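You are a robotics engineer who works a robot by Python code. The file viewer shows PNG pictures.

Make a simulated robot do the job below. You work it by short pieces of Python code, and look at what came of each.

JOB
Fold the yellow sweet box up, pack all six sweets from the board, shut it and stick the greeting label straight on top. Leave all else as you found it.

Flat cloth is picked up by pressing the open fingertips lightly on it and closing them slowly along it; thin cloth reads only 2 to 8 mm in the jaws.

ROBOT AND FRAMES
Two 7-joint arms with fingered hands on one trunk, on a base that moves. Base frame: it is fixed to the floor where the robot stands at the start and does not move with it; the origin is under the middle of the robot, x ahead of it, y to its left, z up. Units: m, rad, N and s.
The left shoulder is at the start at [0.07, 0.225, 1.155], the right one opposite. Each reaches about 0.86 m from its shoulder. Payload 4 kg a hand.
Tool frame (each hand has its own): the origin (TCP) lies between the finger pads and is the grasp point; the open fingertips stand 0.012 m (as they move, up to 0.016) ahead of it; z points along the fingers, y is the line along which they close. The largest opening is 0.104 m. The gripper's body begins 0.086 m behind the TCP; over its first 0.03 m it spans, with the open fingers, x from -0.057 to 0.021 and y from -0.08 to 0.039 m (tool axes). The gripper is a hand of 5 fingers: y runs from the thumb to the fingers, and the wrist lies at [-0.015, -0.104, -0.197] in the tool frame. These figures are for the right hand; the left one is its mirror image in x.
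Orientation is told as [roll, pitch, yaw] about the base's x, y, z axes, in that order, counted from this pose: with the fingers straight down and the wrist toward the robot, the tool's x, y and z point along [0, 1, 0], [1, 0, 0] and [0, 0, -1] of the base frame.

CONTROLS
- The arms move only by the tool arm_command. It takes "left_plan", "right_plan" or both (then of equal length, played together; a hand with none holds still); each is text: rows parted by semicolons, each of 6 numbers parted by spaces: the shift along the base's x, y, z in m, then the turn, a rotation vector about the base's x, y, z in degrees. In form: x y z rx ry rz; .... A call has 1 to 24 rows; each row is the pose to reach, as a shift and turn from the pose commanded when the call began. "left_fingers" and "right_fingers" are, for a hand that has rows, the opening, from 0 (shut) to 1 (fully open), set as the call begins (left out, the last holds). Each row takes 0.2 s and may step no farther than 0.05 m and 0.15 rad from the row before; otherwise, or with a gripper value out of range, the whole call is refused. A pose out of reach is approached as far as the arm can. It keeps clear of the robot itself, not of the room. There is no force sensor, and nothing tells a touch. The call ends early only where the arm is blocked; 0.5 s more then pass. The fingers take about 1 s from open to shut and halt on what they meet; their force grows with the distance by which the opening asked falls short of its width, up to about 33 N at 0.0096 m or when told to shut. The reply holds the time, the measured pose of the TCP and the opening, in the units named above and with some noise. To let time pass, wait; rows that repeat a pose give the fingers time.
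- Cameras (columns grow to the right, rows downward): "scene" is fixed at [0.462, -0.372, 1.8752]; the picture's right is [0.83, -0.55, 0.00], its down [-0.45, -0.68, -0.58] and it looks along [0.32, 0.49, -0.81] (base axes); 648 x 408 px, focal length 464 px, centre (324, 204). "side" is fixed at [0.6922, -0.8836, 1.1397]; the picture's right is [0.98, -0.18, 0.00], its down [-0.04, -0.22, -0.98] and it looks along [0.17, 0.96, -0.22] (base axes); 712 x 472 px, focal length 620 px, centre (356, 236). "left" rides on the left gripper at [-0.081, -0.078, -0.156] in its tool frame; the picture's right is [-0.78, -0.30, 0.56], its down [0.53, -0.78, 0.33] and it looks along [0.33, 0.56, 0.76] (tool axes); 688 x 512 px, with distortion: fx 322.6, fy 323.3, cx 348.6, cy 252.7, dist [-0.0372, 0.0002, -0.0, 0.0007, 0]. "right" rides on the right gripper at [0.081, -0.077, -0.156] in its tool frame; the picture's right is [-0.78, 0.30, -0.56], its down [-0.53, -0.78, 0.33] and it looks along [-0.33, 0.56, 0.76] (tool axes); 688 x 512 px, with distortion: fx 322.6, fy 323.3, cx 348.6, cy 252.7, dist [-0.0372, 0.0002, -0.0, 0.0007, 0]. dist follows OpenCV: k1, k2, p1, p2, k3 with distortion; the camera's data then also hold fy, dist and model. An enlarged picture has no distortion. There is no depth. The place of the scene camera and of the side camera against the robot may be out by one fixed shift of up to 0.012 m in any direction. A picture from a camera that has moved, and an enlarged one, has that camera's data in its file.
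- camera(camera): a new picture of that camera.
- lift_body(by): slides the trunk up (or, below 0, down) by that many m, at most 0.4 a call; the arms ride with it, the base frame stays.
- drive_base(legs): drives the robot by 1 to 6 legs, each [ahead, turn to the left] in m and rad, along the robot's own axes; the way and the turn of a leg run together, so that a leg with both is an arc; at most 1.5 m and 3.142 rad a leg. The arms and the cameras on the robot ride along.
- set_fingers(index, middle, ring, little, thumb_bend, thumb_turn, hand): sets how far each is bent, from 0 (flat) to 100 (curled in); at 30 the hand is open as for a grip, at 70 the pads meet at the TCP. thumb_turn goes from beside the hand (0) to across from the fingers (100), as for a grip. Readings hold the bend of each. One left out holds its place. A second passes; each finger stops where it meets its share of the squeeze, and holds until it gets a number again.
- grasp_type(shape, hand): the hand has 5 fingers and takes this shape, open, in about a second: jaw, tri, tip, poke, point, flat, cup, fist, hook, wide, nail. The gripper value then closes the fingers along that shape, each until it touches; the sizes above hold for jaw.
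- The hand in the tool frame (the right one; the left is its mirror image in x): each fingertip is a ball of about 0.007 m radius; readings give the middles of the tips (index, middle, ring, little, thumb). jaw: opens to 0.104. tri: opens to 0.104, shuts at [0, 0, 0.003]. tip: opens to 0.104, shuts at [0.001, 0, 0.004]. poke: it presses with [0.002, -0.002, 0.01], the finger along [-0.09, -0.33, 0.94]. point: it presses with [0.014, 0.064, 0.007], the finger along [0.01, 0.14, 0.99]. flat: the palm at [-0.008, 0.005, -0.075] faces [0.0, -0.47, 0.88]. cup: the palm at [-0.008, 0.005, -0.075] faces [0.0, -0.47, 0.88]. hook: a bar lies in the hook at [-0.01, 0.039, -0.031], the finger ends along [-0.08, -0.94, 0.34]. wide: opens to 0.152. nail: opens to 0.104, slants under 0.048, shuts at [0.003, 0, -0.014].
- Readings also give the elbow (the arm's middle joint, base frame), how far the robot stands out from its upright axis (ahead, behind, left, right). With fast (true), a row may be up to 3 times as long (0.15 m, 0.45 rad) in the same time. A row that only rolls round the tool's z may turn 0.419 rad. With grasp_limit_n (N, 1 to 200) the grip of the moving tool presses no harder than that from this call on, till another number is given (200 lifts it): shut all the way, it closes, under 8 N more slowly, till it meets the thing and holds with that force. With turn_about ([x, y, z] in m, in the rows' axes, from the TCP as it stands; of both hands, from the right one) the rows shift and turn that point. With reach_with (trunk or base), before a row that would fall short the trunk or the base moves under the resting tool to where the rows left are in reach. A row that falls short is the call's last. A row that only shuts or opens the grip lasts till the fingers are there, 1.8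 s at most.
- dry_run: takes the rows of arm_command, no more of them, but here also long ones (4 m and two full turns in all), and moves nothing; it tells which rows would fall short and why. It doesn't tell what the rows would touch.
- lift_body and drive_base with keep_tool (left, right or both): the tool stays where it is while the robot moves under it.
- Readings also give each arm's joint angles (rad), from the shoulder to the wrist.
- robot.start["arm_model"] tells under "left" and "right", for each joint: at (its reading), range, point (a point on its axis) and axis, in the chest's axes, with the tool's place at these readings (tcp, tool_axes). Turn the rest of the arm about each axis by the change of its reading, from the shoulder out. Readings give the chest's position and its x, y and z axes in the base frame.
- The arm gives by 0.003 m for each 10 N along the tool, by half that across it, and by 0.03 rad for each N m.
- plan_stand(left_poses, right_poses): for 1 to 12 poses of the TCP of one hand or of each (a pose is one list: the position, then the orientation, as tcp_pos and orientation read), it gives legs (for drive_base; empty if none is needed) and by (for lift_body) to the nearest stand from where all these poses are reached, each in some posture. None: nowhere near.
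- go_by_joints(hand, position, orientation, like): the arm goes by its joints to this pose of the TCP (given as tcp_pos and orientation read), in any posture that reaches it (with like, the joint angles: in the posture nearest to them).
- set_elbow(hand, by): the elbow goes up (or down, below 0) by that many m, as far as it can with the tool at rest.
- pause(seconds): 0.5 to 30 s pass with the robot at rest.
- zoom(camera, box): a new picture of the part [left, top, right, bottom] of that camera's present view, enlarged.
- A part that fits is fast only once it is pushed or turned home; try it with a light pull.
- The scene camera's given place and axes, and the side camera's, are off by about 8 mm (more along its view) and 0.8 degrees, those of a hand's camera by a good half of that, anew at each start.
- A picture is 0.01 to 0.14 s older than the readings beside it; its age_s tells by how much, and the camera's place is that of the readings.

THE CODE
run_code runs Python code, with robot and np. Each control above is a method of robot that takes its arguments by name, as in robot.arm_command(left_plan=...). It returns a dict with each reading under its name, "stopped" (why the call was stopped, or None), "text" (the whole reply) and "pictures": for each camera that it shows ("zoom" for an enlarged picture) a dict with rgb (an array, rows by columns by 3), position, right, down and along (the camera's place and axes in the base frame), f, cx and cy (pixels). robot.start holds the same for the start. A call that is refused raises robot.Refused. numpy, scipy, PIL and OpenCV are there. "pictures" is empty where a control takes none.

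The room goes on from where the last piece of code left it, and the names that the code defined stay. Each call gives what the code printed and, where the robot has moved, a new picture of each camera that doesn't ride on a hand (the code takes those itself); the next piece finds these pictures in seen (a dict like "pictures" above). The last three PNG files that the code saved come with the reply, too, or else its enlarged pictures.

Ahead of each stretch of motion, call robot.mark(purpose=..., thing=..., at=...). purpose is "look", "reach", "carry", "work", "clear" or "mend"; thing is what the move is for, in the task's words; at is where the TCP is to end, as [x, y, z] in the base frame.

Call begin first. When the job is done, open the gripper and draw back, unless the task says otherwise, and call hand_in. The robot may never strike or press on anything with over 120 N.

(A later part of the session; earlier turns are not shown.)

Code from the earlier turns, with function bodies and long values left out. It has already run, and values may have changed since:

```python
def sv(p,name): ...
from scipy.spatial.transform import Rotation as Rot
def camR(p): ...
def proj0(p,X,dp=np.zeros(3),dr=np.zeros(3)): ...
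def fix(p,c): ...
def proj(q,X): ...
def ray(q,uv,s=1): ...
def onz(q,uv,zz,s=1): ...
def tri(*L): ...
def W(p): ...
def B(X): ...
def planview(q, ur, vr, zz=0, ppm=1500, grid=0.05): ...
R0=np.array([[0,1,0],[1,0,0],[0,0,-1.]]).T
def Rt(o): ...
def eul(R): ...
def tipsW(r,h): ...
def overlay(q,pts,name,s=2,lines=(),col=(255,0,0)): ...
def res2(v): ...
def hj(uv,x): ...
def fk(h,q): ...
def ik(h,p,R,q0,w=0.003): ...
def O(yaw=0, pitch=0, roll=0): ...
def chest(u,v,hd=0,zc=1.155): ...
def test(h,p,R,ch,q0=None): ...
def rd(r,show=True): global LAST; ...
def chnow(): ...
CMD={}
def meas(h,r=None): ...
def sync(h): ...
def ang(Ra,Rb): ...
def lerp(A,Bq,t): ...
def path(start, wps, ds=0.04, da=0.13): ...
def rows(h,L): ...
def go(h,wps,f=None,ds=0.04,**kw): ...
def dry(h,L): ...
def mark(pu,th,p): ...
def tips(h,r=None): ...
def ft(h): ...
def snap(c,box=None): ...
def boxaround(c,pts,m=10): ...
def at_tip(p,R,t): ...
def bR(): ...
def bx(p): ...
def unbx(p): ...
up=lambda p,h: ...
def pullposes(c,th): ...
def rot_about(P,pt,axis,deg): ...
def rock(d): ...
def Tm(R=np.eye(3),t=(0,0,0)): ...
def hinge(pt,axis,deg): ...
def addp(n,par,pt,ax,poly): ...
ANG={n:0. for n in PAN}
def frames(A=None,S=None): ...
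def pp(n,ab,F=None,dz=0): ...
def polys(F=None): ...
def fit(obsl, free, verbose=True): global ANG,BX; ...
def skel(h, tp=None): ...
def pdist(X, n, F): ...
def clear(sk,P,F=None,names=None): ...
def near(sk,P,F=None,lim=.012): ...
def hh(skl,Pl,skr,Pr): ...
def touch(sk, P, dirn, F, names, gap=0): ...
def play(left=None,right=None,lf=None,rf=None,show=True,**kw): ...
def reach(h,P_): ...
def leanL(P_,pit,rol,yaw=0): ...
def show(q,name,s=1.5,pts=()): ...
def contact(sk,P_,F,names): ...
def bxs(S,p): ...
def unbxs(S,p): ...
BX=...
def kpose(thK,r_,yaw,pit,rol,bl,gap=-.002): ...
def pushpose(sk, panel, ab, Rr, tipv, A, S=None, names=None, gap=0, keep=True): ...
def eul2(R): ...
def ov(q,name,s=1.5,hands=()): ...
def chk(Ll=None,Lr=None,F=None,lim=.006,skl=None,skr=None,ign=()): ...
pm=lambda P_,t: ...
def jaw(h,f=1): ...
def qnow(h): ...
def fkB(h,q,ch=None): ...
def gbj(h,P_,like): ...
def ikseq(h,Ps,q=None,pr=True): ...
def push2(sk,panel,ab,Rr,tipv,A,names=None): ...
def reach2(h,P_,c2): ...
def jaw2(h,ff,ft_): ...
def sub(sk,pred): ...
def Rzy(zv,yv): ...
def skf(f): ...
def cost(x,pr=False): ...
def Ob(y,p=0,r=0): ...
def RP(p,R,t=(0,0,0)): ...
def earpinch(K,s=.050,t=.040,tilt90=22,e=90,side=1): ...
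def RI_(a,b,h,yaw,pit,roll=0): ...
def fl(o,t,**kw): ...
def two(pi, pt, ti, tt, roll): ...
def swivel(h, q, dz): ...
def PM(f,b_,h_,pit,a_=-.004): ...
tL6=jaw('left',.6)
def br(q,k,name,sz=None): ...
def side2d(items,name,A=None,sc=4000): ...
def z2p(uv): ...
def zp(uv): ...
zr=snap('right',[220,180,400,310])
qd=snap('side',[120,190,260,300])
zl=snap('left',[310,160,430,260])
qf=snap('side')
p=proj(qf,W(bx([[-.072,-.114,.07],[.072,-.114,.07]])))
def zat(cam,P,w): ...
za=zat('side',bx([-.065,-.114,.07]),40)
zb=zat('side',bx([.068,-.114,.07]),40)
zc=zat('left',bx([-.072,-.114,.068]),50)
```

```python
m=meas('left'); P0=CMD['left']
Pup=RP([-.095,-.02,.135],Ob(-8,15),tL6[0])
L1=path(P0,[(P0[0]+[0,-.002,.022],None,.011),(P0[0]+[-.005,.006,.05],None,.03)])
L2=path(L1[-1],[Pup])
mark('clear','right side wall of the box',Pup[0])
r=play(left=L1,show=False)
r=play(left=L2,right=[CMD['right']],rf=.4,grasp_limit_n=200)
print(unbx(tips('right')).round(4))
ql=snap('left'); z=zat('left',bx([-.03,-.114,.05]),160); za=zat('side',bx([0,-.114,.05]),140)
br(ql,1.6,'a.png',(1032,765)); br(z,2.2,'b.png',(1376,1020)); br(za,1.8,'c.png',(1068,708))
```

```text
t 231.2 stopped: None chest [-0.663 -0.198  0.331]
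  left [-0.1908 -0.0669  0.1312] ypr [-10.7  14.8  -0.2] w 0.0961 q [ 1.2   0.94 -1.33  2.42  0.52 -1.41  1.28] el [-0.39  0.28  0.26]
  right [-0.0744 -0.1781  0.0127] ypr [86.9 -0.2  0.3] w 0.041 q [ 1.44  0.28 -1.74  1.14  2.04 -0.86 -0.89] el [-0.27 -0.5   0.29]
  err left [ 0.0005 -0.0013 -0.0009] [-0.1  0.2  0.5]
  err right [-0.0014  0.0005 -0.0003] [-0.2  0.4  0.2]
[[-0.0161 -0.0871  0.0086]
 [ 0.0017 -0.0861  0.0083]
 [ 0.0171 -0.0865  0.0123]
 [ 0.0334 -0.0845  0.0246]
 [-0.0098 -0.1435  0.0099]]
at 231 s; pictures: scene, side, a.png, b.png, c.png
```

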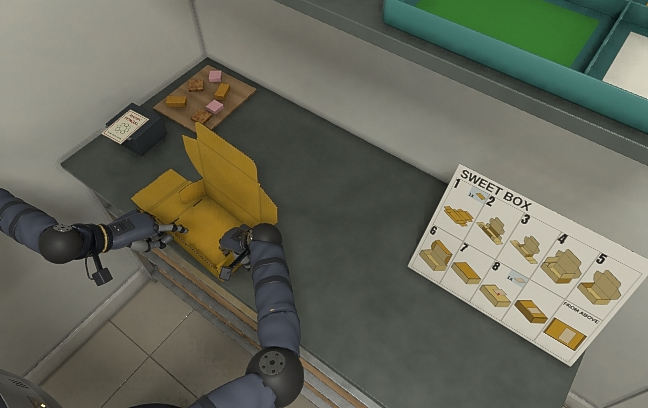

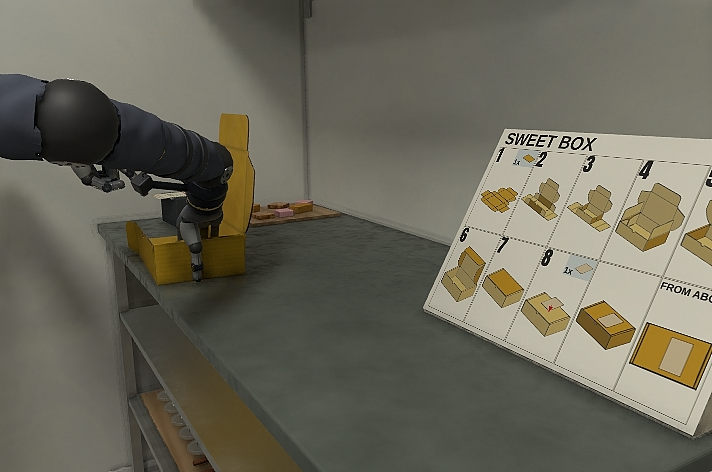

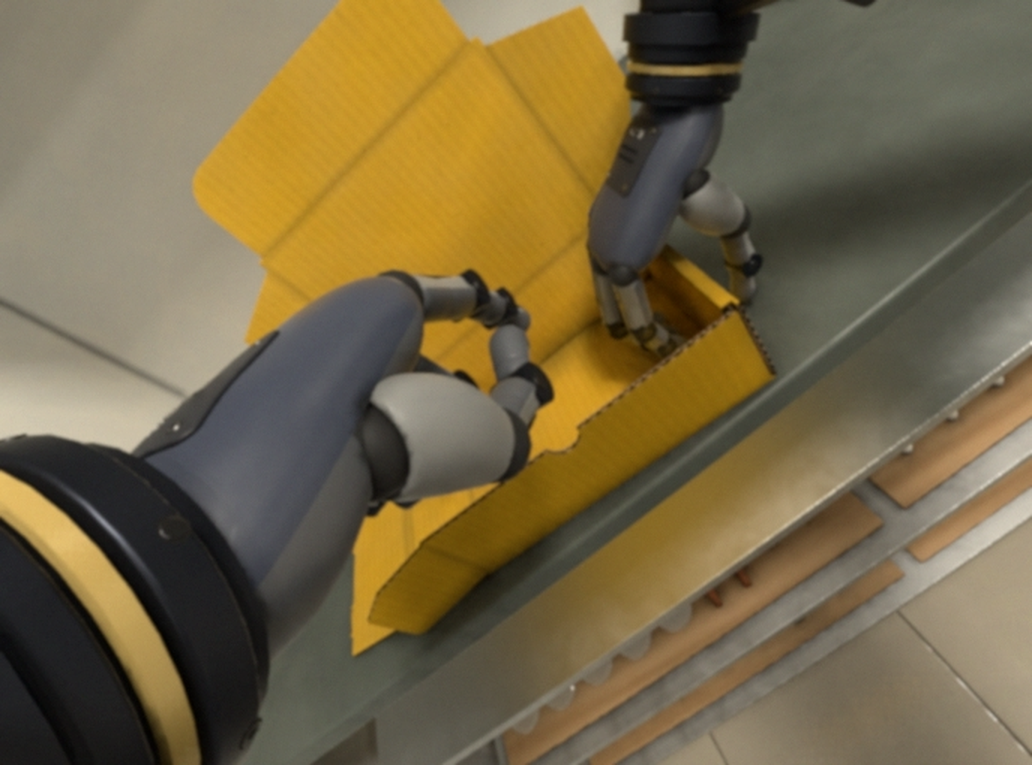

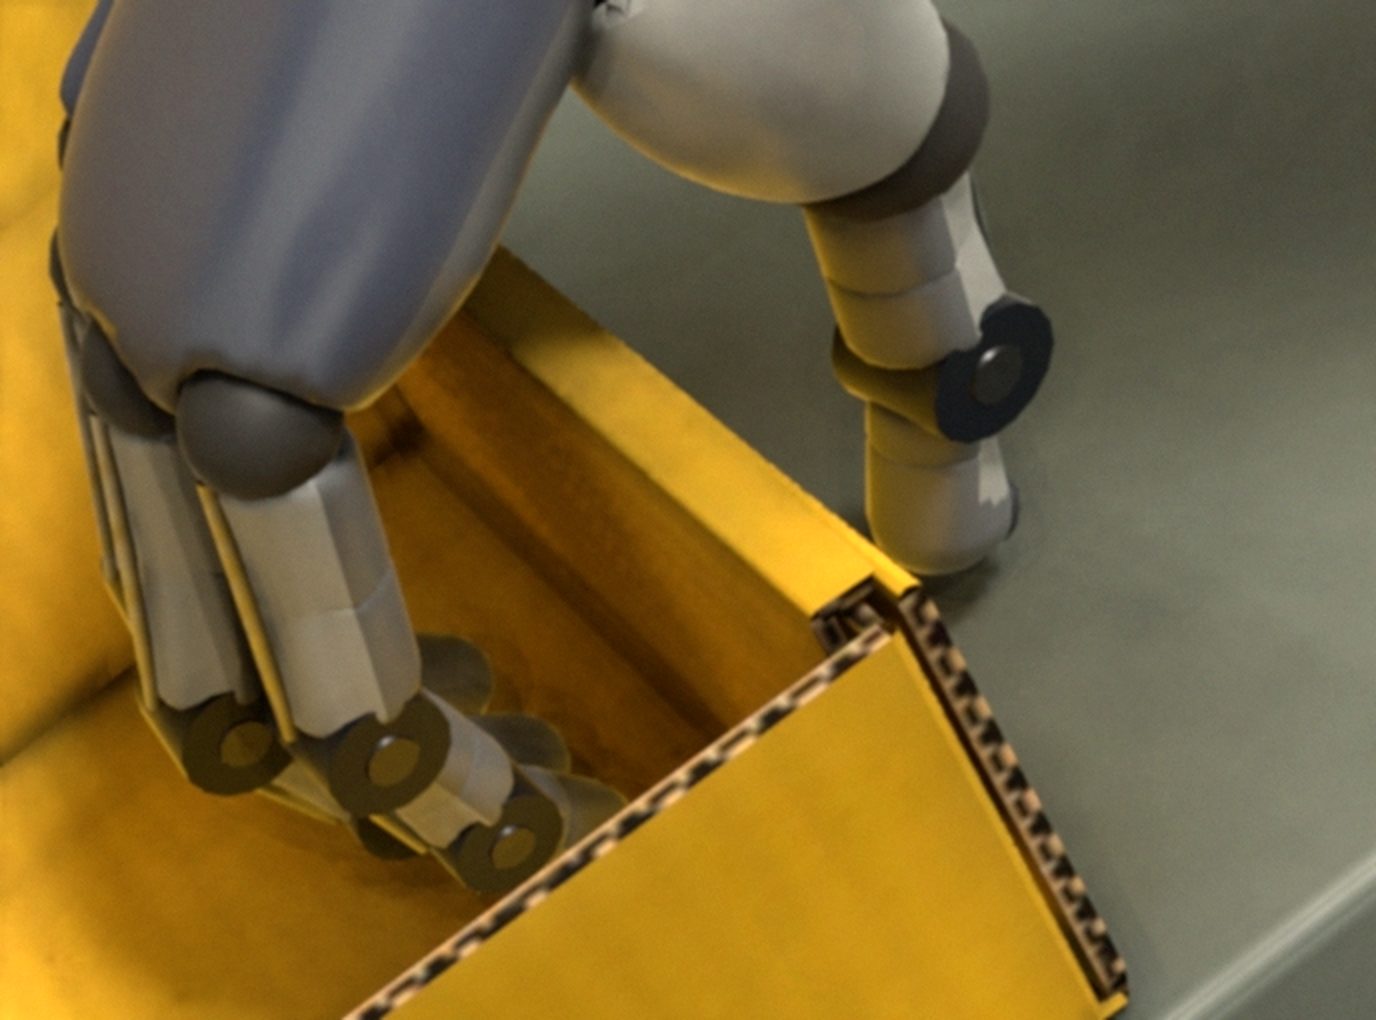

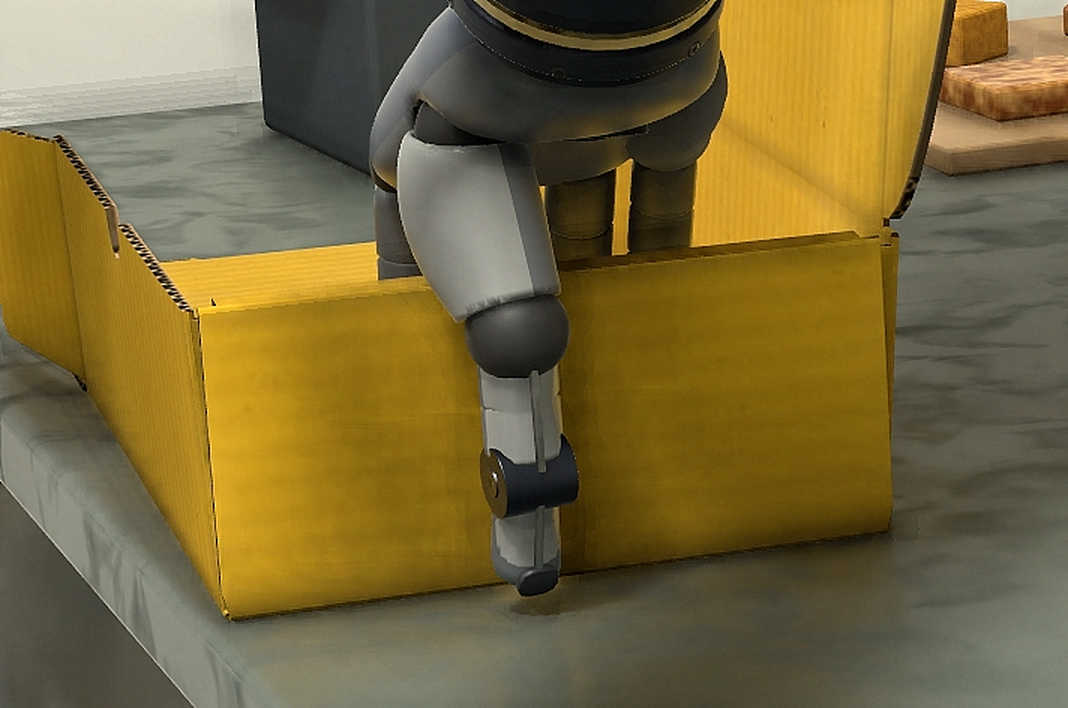

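```python
ANG.update(oR=90,bR=90,iR=90,F=88,K=87)
qs=snap('scene',[150,150,330,290]); qr=snap('right')
show(qs,'a.png',2); show(ql,'b.png',2); show(qr,'c.png',2)
```

```text
at 231 s; pictures: a.png, b.png, c.png
```

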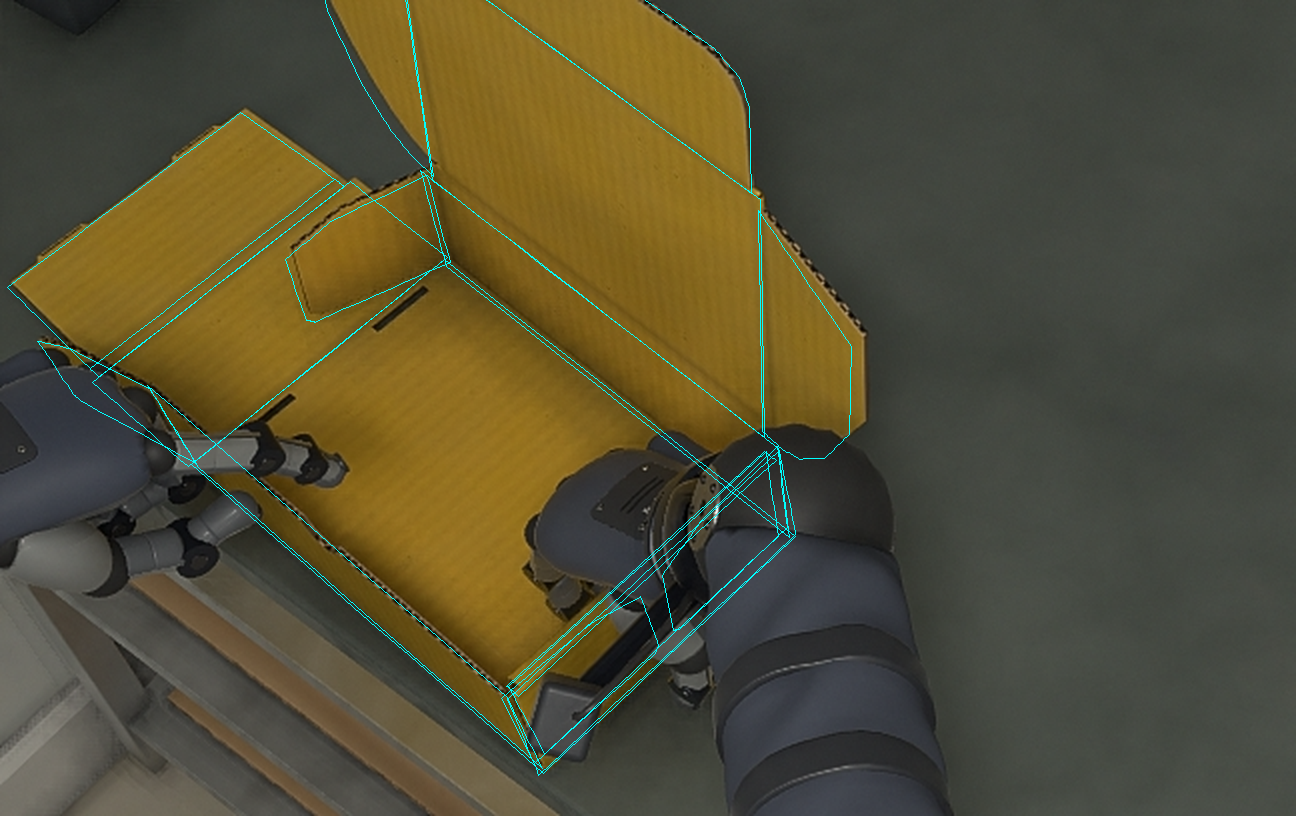

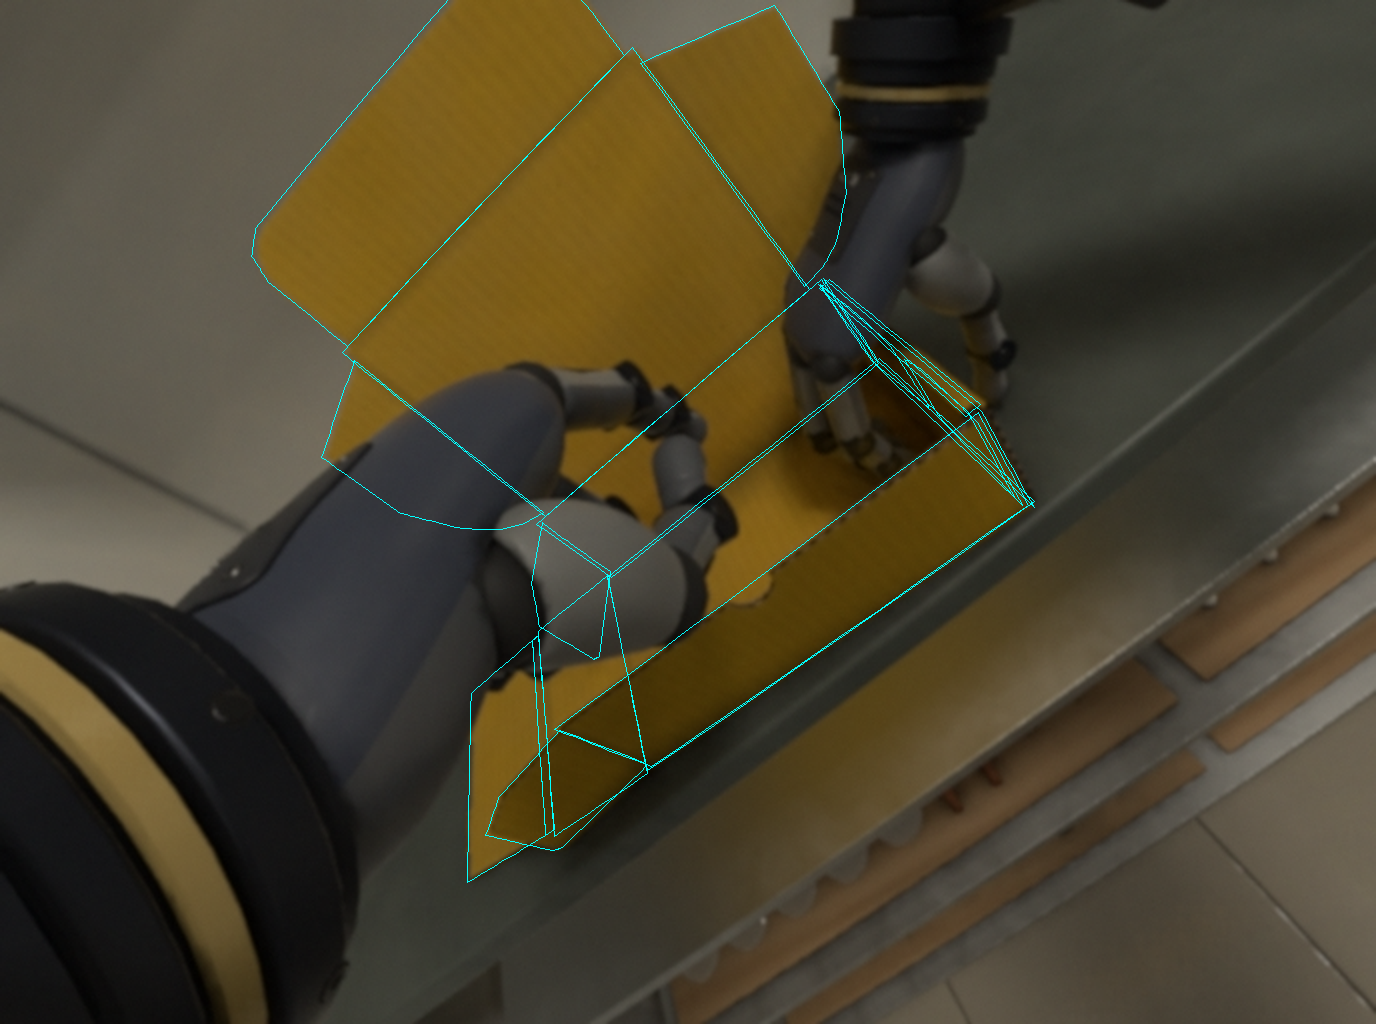

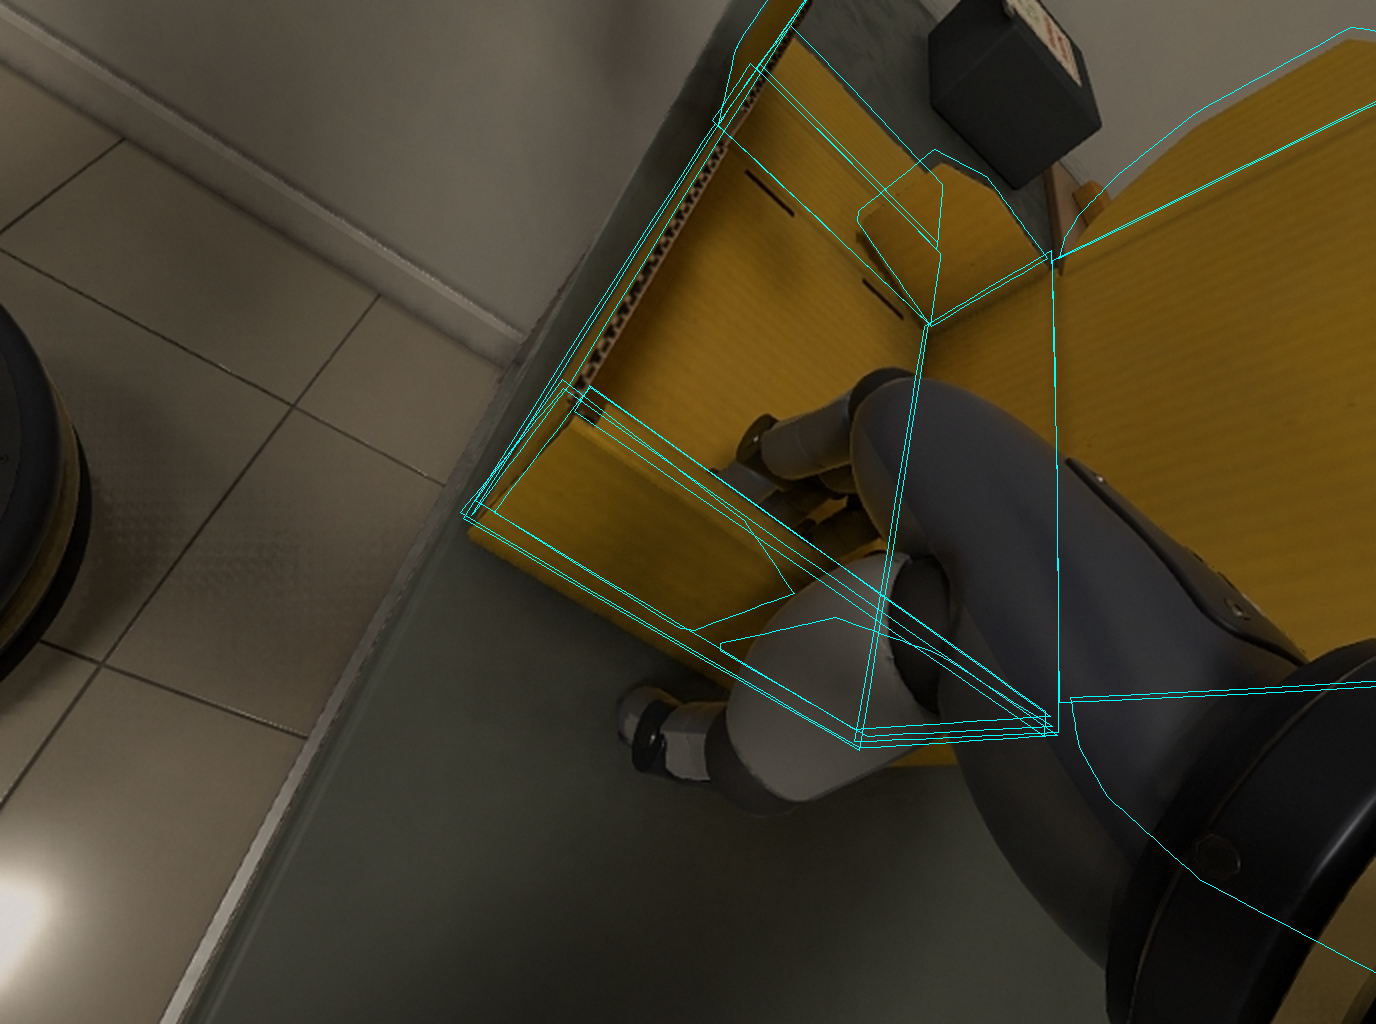

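```python
fit([(qs,2,'iL',(.0702,.264),(246,109)),(qs,2,'base',(.0405,.1113),(400,308)),(qs,2,'eKL',(.1295,.1865),(292,250)),
     (ql,2,'iL',(-.0702,.264),(471,873)),(ql,2,'oR',(-.0775,-.118),(1034,498),-.003),(qr,2,'oR',(-.0775,-.118),(468,532),-.003),
     (qr,2,'base',(.0405,.1113),(883,299)),(qr,2,'base',(-.0405,.1113),(770,193)),(ql,2,'eFL',(-.1295,.1865),(493,828))],['u','v','th','eKL','eFL'])
f0=.6; t6=jaw('left',f0); sk6=skel('left',t6)
def earangle(sk,P_,name='eFL',a0=-15,A=None):
    A=dict(A or ANG)
    for an in np.arange(175,a0,-1.):
        A[name]=an
        c=clear(sk,P_,frames(A),[name])[name]
        if c[0]<0: return an,c[1]
    return None
Rr=Ob(-10,8)
Hh=np.array([-.076,.1145])
wp=[]
for an,r_ in [(-42,.058),(-15,.052),(15,.048),(45,.045),(75,.042),(105,.042),(128,.044)]:
    p=np.r_[Hh+r_*np.array([np.sin(np.radians(an)),np.cos(np.radians(an))]),.04]
    P_=RP(p,Rr,t6[0]); wp.append(P_)
    A=dict(ANG); ea=earangle(sk6,P_)
    if ea: A['eFL']=ea[0]+1
    print(an,p.round(3),ea,near(sk6,P_,frames(A),.02),reach('left',P_))
ikseq('left',wp)
```

```text
{'u': np.float64(-54.3), 'v': np.float64(-66.4), 'th': np.float64(-3.1), 'eKL': np.float64(70.2), 'eFL': np.float64(-12.2)} res mm [1.5 3.  0.5 2.  2.1 1.2 3.1 2.6 2.5]
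-42 [-0.115  0.158  0.04 ] None {'eFL': (0.0041, 'mid2')} 0.32
-15 [-0.089  0.165  0.04 ] (np.float64(7.0), 'mid2') {'eFL': (0.0008, 'mid2')} 0.344
15 [-0.064  0.161  0.04 ] (np.float64(30.0), 'mid2') {'eFL': (0.0011, 'mid2')} 0.365
45 [-0.044  0.146  0.04 ] (np.float64(56.0), 'idx3') {'eFL': (0.0001, 'idx3')} 0.376
75 [-0.035  0.125  0.04 ] (np.float64(89.0), 'idx2') {'eFL': (0.0004, 'idx2')} 0.377
105 [-0.035  0.104  0.04 ] (np.float64(122.0), 'idx2') {'eFL': (0.0003, 'idx2')} 0.371
128 [-0.041  0.087  0.04 ] (np.float64(146.0), 'idx2') {'F': (0.0186, 'idx2'), 'eFL': (0.0006, 'idx2')} 0.362
   [ 1.07  1.48 -1.45  2.22  0.68 -0.7   0.91] 0.0001 [-0.55  0.35  0.31] 0.32
   [ 1.1   1.43 -1.44  2.13  0.75 -0.69  0.84] 0.0 [-0.53  0.35  0.3 ] 0.344
   [ 1.13  1.35 -1.44  2.06  0.79 -0.71  0.81] 0.0 [-0.51  0.34  0.29] 0.365
   [ 1.14  1.28 -1.43  2.01  0.79 -0.75  0.82] 0.0 [-0.48  0.34  0.29] 0.376
   [ 1.14  1.21 -1.43  2.01  0.75 -0.8   0.86] 0.0 [-0.47  0.33  0.28] 0.377
   [ 1.14  1.17 -1.42  2.03  0.71 -0.85  0.92] 0.0 [-0.45  0.32  0.27] 0.371
   [ 1.13  1.14 -1.42  2.07  0.66 -0.89  0.97] 0.0 [-0.45  0.32  0.27] 0.362
at 231 s; pictures: none, as the robot has not moved
```

```python
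p=np.r_[Hh+.044*np.array([np.sin(np.radians(134)),np.cos(np.radians(134))]),.04]; Pend=RP(p,Rr,t6[0])
Pa=(wp[0][0]+[-.006,-.02,.05],Rr); Pb=(wp[0][0]+[-.004,0,.012],Rr)
L1=path(CMD['left'],[Pa,Pb,wp[0]],.045)
L2=path(wp[0],wp[1:-1]+[Pend],.014)+[Pend]
chk(L1,None,skl=sk6,skr=skel('right'))
PRh=RP([-.014,-.1155,.014],Ob(90,0))
mark('reach','left front ear of the box',wp[0][0])
r=robot.grasp_type(shape='jaw',hand='left'); rd(r,False)
r=play(left=L1,right=[PRh],lf=f0,rf=0,grasp_limit_n=18,show=False)
mark('work','left front ear of the box',Pend[0])
PRh2=(PRh[0]+[0,0,-.005],PRh[1])
r=play(left=L2,right=path(PRh,[(PRh2[0],None,.003)]))
print(unbx(tips('left')).round(4)); print(unbx(tips('right')).round(4))
qs=snap('scene',[150,150,330,290]); qr=snap('right'); ql=snap('left')
ANG['eFL']=150
show(qs,'a.png',2); show(ql,'b.png',1.5); show(qr,'c.png',1.5)
```

```text
0 L 0.261 {} R 0.562  (0.116, 'idx3', 'palm')
1 L 0.266 {} R 0.562  (0.149, 'idx3', 'palm')
2 L 0.277 {} R 0.562  (0.184, 'idx3', 'palm')
3 L 0.293 {} R 0.562  (0.219, 'idx3', 'mid1')
4 L 0.313 {} R 0.562  (0.233, 'idx3', 'mid1')
5 L 0.32 {'eFL': (0.0041, 'mid2')} R 0.562  (0.231, 'idx3', 'mid1')
t 237.0 stopped: None chest [-0.663 -0.199  0.331]
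  left [-0.1292  0.0319  0.0408] ypr [-12.7   8.1  -0.1] w 0.0637 q [ 1.08  1.13 -1.37  2.08  0.65 -0.92  0.98] el [-0.45  0.32  0.26]
  right [-0.0766 -0.1808  0.0116] ypr [86.5  0.1  0.2] w 0.0041 q [ 1.44  0.3  -1.74  1.16  2.04 -0.85 -0.88] el [-0.28 -0.5   0.28]
  err left [ 0.0013 -0.0026 -0.0011] [-0.1 -0.1  0.4]
  err right [-0.002   0.0002  0.0026] [ 0.1  0.2 -0.3]
[[-0.0434  0.0817  0.0427]
 [-0.0395  0.0992  0.0423]
 [-0.0376  0.1138  0.0465]
 [-0.0348  0.1288  0.0585]
 [-0.1177  0.1012  0.0326]]
[[-0.021  -0.1069  0.0068]
 [-0.0046 -0.1106  0.0094]
 [ 0.0109 -0.1142  0.012 ]
 [ 0.0262 -0.113   0.0247]
 [-0.0175 -0.1275  0.01  ]]
at 237 s; pictures: scene, side, a.png, b.png, c.png
```

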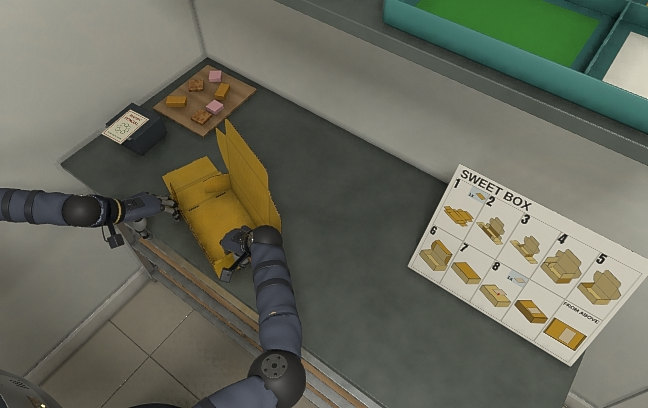

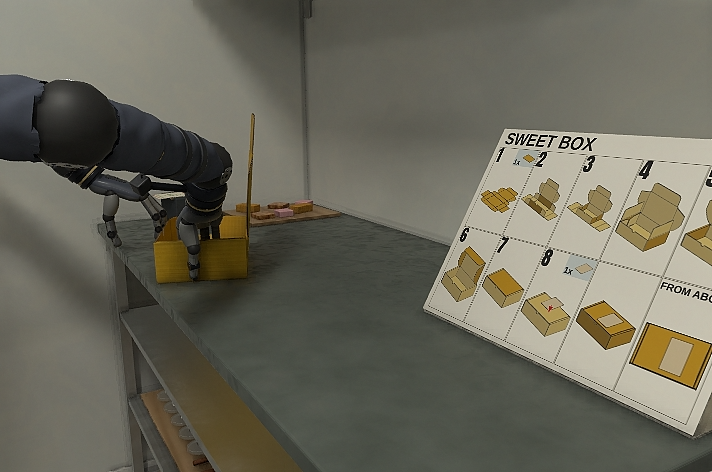

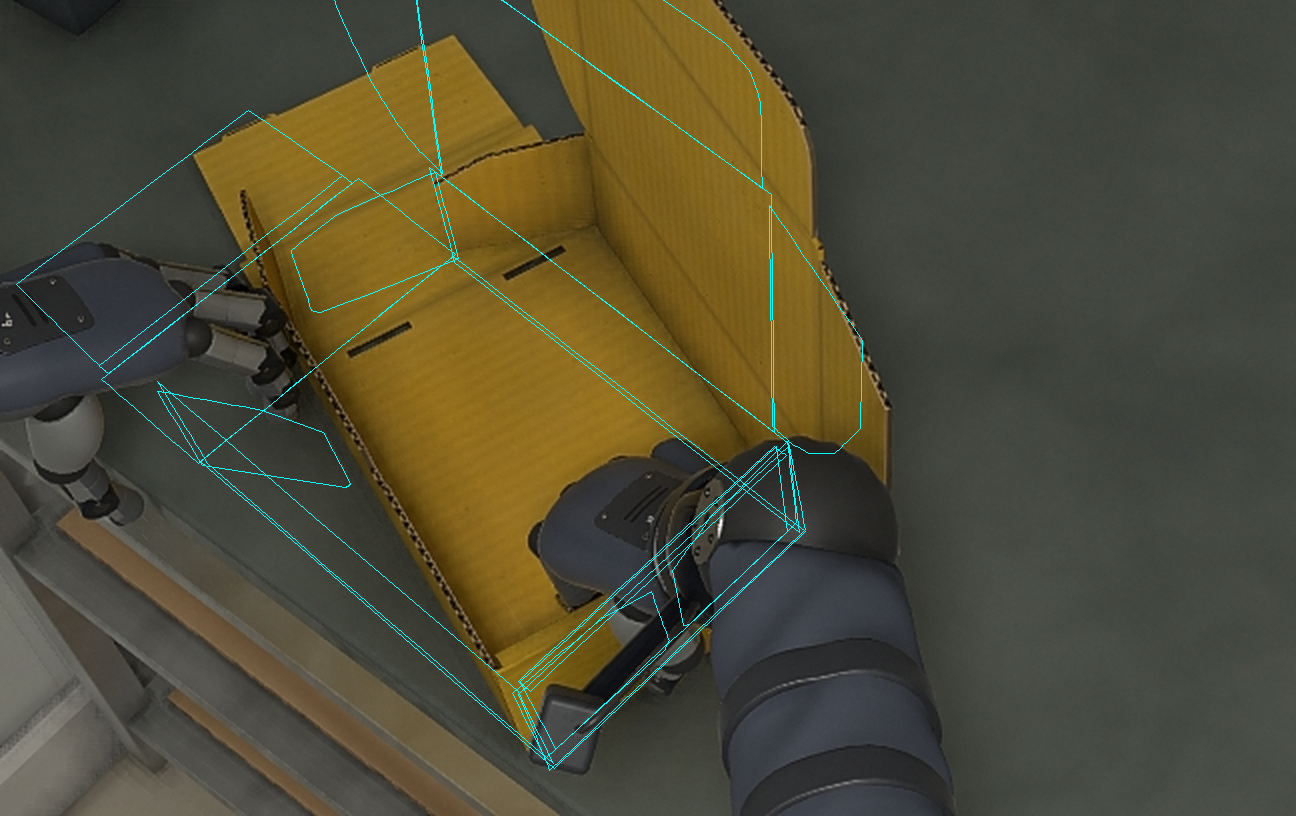

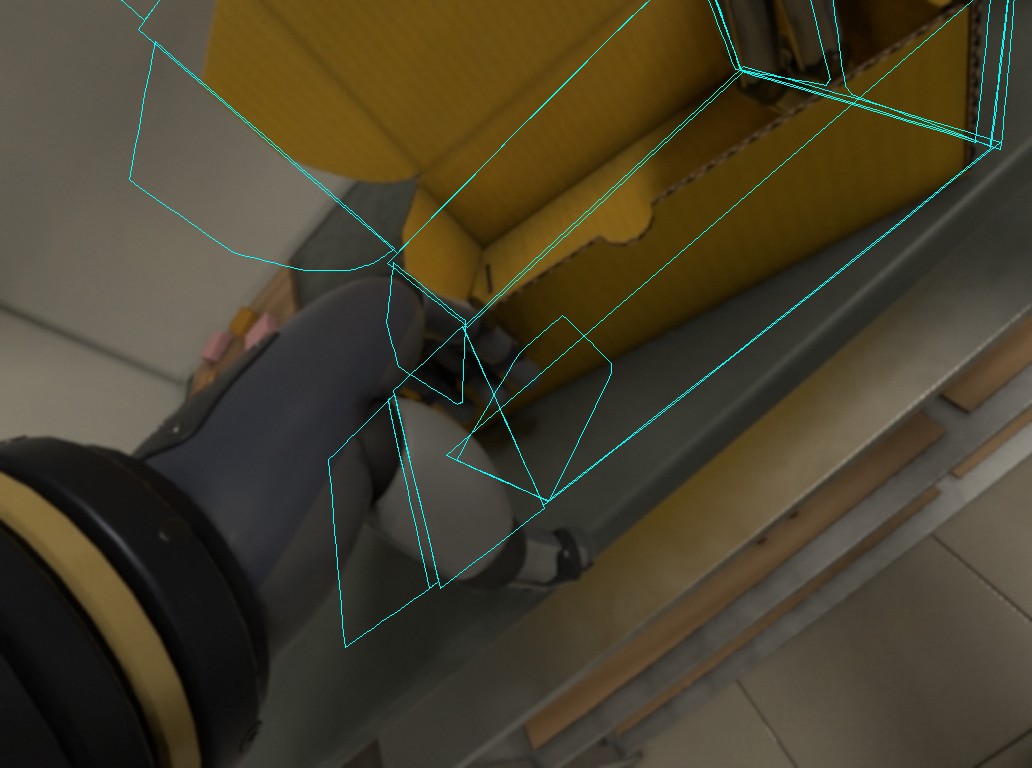

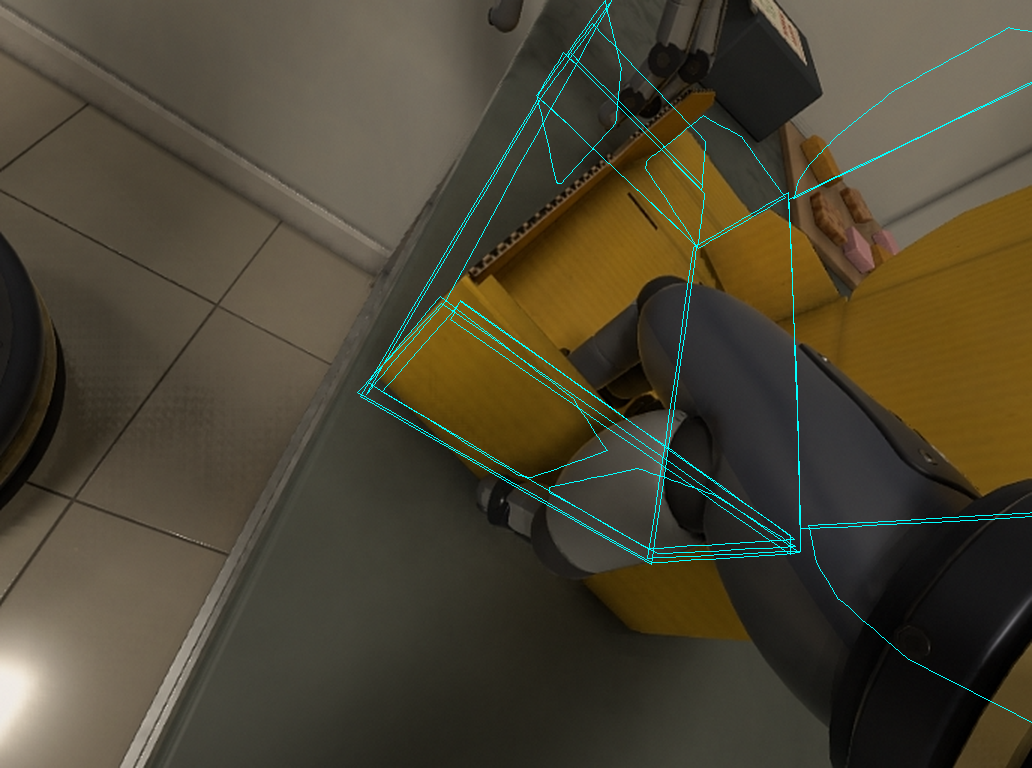

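```python
ANG['eFL']=5
fit([(qs,2,'iL',(.0702,.264),(454,35)),(qs,2,'iL',(-.0702,.264),(194,155)),(qs,2,'base',(.0405,.1113),(534,263)),(qs,2,'base',(-.0405,.1113),(379,340)),(qs,2,'eKL',(.1295,.1865),(436,182)),(qs,2,'eFL',(-.1295,.1865),(244,191)),
     (qr,1.5,'oR',(-.0775,-.118),(384,384),-.003),(ql,1.5,'oR',(-.0775,-.118),(984,158),-.003)],['u','v','th','eKL','eFL'])
show(qs,'a.png',2)
print(unbx(meas('right')[0]),unbx(tips('left')).round(3))
def ypr(R):
    e=Rot.from_matrix(R@R0.T).as_euler('ZYX',degrees=True); return np.array([e[0],-e[1],e[2]]).round(0)
for k,v in list(globals().items()):
    if isinstance(v,list) and len(v)>1 and isinstance(v[0],tuple) and len(v[0])>=2 and isinstance(v[0][0],np.ndarray) and v[0][0].shape==(3,) and isinstance(v[0][1],np.ndarray) and v[0][1].shape==(3,3):
        print(k,len(v),v[0][0].round(3),ypr(v[0][1]),'->',v[-1][0].round(3),ypr(v[-1][1]))
```

```text
{'u': np.float64(-23.5), 'v': np.float64(-81.8), 'th': np.float64(-18.3), 'eKL': np.float64(68.7), 'eFL': np.float64(10.5)} res mm [1.4 2.5 2.5 3.1 1.3 1.5 4.  4.6]
[-0.0194 -0.1107  0.0116] [[-0.097  0.072  0.043]
 [-0.098  0.09   0.042]
 [-0.1    0.105  0.047]
 [-0.101  0.12   0.058]
 [-0.174  0.072  0.033]]
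res 3 [0.071 0.112 0.031] [  6.  22. -58.] -> [0.069 0.111 0.03 ] [  5.  22. -61.]
tr 15 [-0.264 -0.101 -0.141] [72. 40. -0.] -> [-0.257 -0.09  -0.106] [72. 40.  0.]
L 7 [-0.136 -0.162  0.062] [-5. 33.  0.] -> [-0.176 -0.044  0.117] [-13.  22.  -0.]
Ll 6 [-0.179 -0.15   0.078] [ -6. -18.   0.] -> [-0.179 -0.145  0.076] [ -6. -18.   0.]
Lr 3 [-0.073 -0.179  0.018] [87. -0.  0.] -> [-0.073 -0.179  0.015] [87. -0.  0.]
La 6 [-0.269 -0.255 -0.108] [65. 30.  0.] -> [-0.257 -0.09  -0.114] [72. 40.  0.]
wp 7 [-0.197  0.112  0.042] [-13.   8.  -0.] -> [-0.127  0.038  0.042] [-13.   8.  -0.]
EP 8 [ 0.018 -0.326 -0.023] [98. 12. -8.] -> [-0.132 -0.183  0.051] [ 26. -14.   0.]
EP2 8 [ 0.018 -0.326 -0.023] [98. 12. -8.] -> [-0.132 -0.183  0.051] [ 26. -14.   0.]
SW 6 [-0.248 -0.275 -0.082] [39. 23.  0.] -> [-0.201 -0.263  0.026] [62.  6.  0.]
SE 7 [-0.273 -0.287 -0.09 ] [62. 26.  0.] -> [-0.238 -0.229  0.014] [82. -0.  0.]
FW 8 [-0.257 -0.09  -0.106] [72. 40. -0.] -> [-0.212 -0.115 -0.006] [40. -0.  0.]
app 2 [-0.262 -0.19  -0.134] [70. 37.  0.] -> [-0.257 -0.09  -0.114] [72. 40. -0.]
Lf 13 [-0.262 -0.089 -0.093] [72. 39. -0.] -> [-0.212 -0.115 -0.006] [40. -0.  0.]
back 3 [-0.274 -0.087 -0.043] [69. 32. -0.] -> [-0.269 -0.1   -0.141] [72. 40. -0.]
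EF 7 [-0.325 -0.232  0.039] [ 20. -12.   0.] -> [-0.212 -0.199  0.09 ] [ 45. -42.  -0.]
EF2 7 [-0.286 -0.213  0.049] [ 5. -8.  0.] -> [-0.209 -0.157  0.052] [15. -0.  0.]
EL 7 [0.016 0.118 0.029] [-13.   6.   0.] -> [-0.042  0.041  0.044] [-67.  18.   0.]
Lr1 6 [-0.205 -0.271  0.019] [60.  8. -0.] -> [-0.237 -0.306  0.11 ] [73.  3. -0.]
Ll1 8 [-0.07  -0.065 -0.008] [-96.  -0.   0.] -> [-0.071 -0.03   0.105] [-80.  -0.   0.]
Ll2 13 [-0.064 -0.011  0.106] [-73.   1.   0.] -> [0.026 0.117 0.029] [-13.   6.   0.]
Lr2 11 [-0.216 -0.274  0.11 ] [75.  3. -0.] -> [-0.101 -0.092 -0.001] [85. -0.  0.]
PA 5 [-0.165 -0.28   0.059] [-1. 20. 32.] -> [-0.154 -0.164  0.091] [-8. 24. 26.]
LA 9 [-0.165 -0.28   0.059] [-1. 20. 32.] -> [-0.154 -0.164  0.091] [-8. 24. 26.]
PB 4 [-0.151 -0.154  0.065] [-7. 48. 22.] -> [-0.148 -0.148  0.057] [25. 28.  0.]
PR 4 [-0.149 -0.155  0.063] [34. 22.  0.] -> [-0.088 -0.182  0.074] [89. 10.  0.]
fine 15 [-0.147 -0.151  0.06 ] [29. 25. -0.] -> [-0.087 -0.151  0.073] [89. 24.  0.]
L1 6 [-0.194 -0.026  0.122] [-12.  13.   0.] -> [-0.197  0.112  0.042] [-13.   8.  -0.]
L2 13 [-0.184  0.115  0.042] [-13.   8.  -0.] -> [-0.13   0.034  0.042] [-13.   8.  -0.]
at 237 s; pictures: a.png
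```

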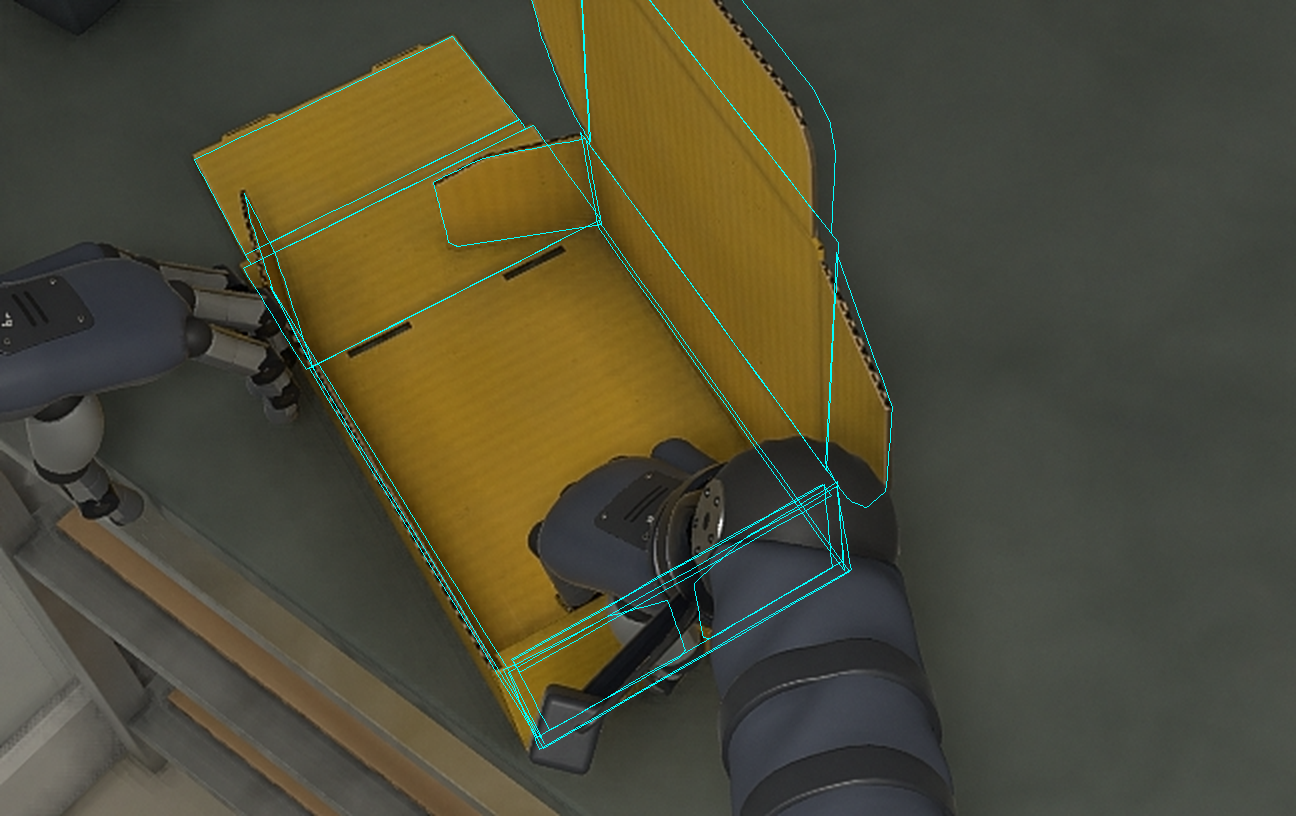

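```python
def rotB(deg,piv):
    global BX
    Rz=Rot.from_euler('z',deg,degrees=True).as_matrix(); piv=np.r_[piv[:2],0]
    BX=dict(BX); BX['c']=piv+Rz@(BX['c']-piv); BX['th']=BX['th']+deg
piv=meas('right')[0]; dth=7.5-BX['th']
Rk=Ob(3,8)
Pin=RP([-.056,.055,.045],Rk,t6[0])
P0=CMD['left']
L1=path(P0,[(P0[0]+[-.002,-.004,.046],None,.025),(Pin[0]+[0,0,.045],Rk,.03),(Pin[0]+[0,0,.008],Rk,.025)])
Pc=RP([-.0675,.055,.045],Rk,t6[0])
L2=[(rot_about(Pc,piv,(0,0,1),d)[0],rot_about(Pc,piv,(0,0,1),d*.8)[1]) for d in np.linspace(0,dth,8)]
chk(L1,None,skl=sk6,skr=skel('right'))
Rn=[rot_about((PRh[0]+[0,0,-.001],PRh[1]),piv,(0,0,1),d) for d in np.r_[np.zeros(4),np.linspace(2.5,10,4)]]
ikseq('left',[L2[-1]]); ikseq('right',[Rn[-1]]); dry('right',Rn); dry('left',L1+L2)
```

```text
0 L 0.352 {} R 0.561  (0.148, 'idx2', 'palm')
1 L 0.346 {} R 0.561  (0.146, 'idx3', 'palm')
2 L 0.363 {} R 0.561  (0.13, 'idx3', 'palm')
3 L 0.381 {} R 0.561  (0.115, 'idx3', 'palm')
4 L 0.384 {} R 0.561  (0.114, 'idx2', 'palm')
5 L 0.388 {} R 0.561  (0.113, 'idx1', 'palm')
   [ 1.02  0.92 -1.36  2.3   0.4  -1.5   1.45] 0.0001 [-0.41  0.28  0.22] 0.299
   [ 1.4   0.24 -1.68  1.02  2.1  -1.01 -1.13] 0.0 [-0.27 -0.48  0.28] 0.578
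dry right 8 every row is in reach
dry left 14 every row is in reach
at 237 s; pictures: scene, side
```

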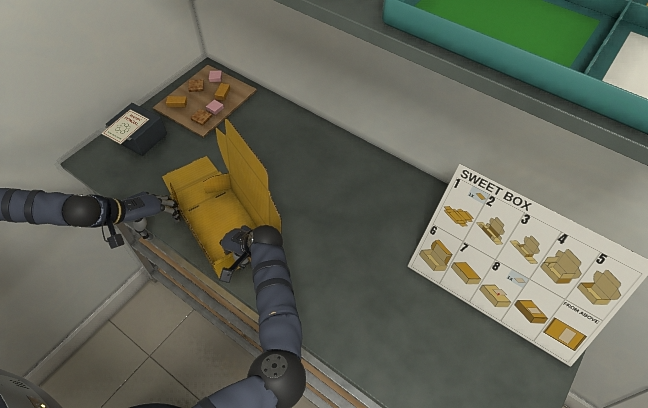

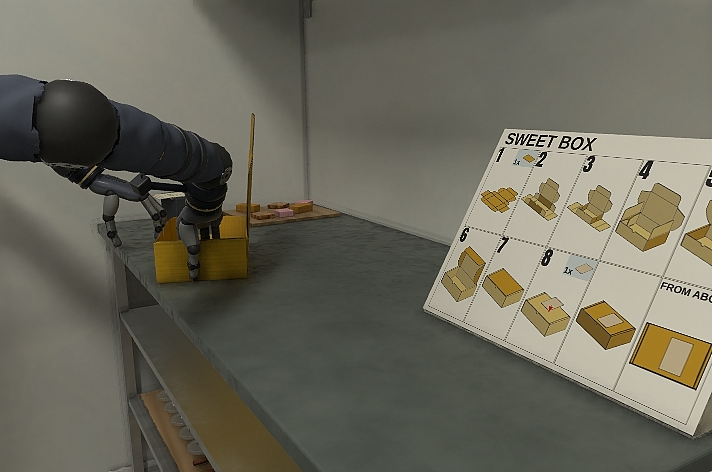

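```python
mark('mend','box (swung round under the ear push)',L2[-1][0])
r=play(left=L1,right=[(PRh[0]+[0,0,-.001],PRh[1])],rf=0,grasp_limit_n=10,show=False)
r=play(left=L2,right=Rn)
rotB(dth,piv)
print(unbx(tips('left')).round(4)); print(unbx(tips('right')).round(4))
qs=snap('scene',[130,150,330,300]); qr=snap('right'); ql=snap('left')
show(qs,'a.png',2); show(ql,'b.png',1.5); show(qr,'c.png',1.5)
```

```text
t 240.7 stopped: None chest [-0.662 -0.199  0.33 ]
  left [-0.1832 -0.0245  0.0474] ypr [ 5.4  8.1 -0.2] w 0.0637 q [ 1.05  0.93 -1.39  2.3   0.4  -1.49  1.46] el [-0.41  0.28  0.23]
  right [-0.0771 -0.1792  0.0133] ypr [97.1 -0.2  0.1] w 0.0032 q [ 1.41  0.24 -1.67  1.04  2.08 -1.01 -1.11] el [-0.27 -0.49  0.27]
  err left [ 0.002  -0.0005  0.0005] [-0.2 -0.1 -0. ]
  err right [-0.0025  0.0015  0.0003] [-0.2  0.   0.2]
[[-0.0666  0.0507  0.0493]
 [-0.0663  0.0679  0.0485]
 [-0.065   0.0833  0.0531]
 [-0.0642  0.0986  0.065 ]
 [-0.1429  0.0603  0.0392]]
[[-0.0252 -0.1046  0.0091]
 [-0.0092 -0.1028  0.01  ]
 [ 0.0087 -0.105   0.0131]
 [ 0.0239 -0.1049  0.0248]
 [-0.018  -0.1237  0.0105]]
at 241 s; pictures: scene, side, a.png, b.png, c.png
```

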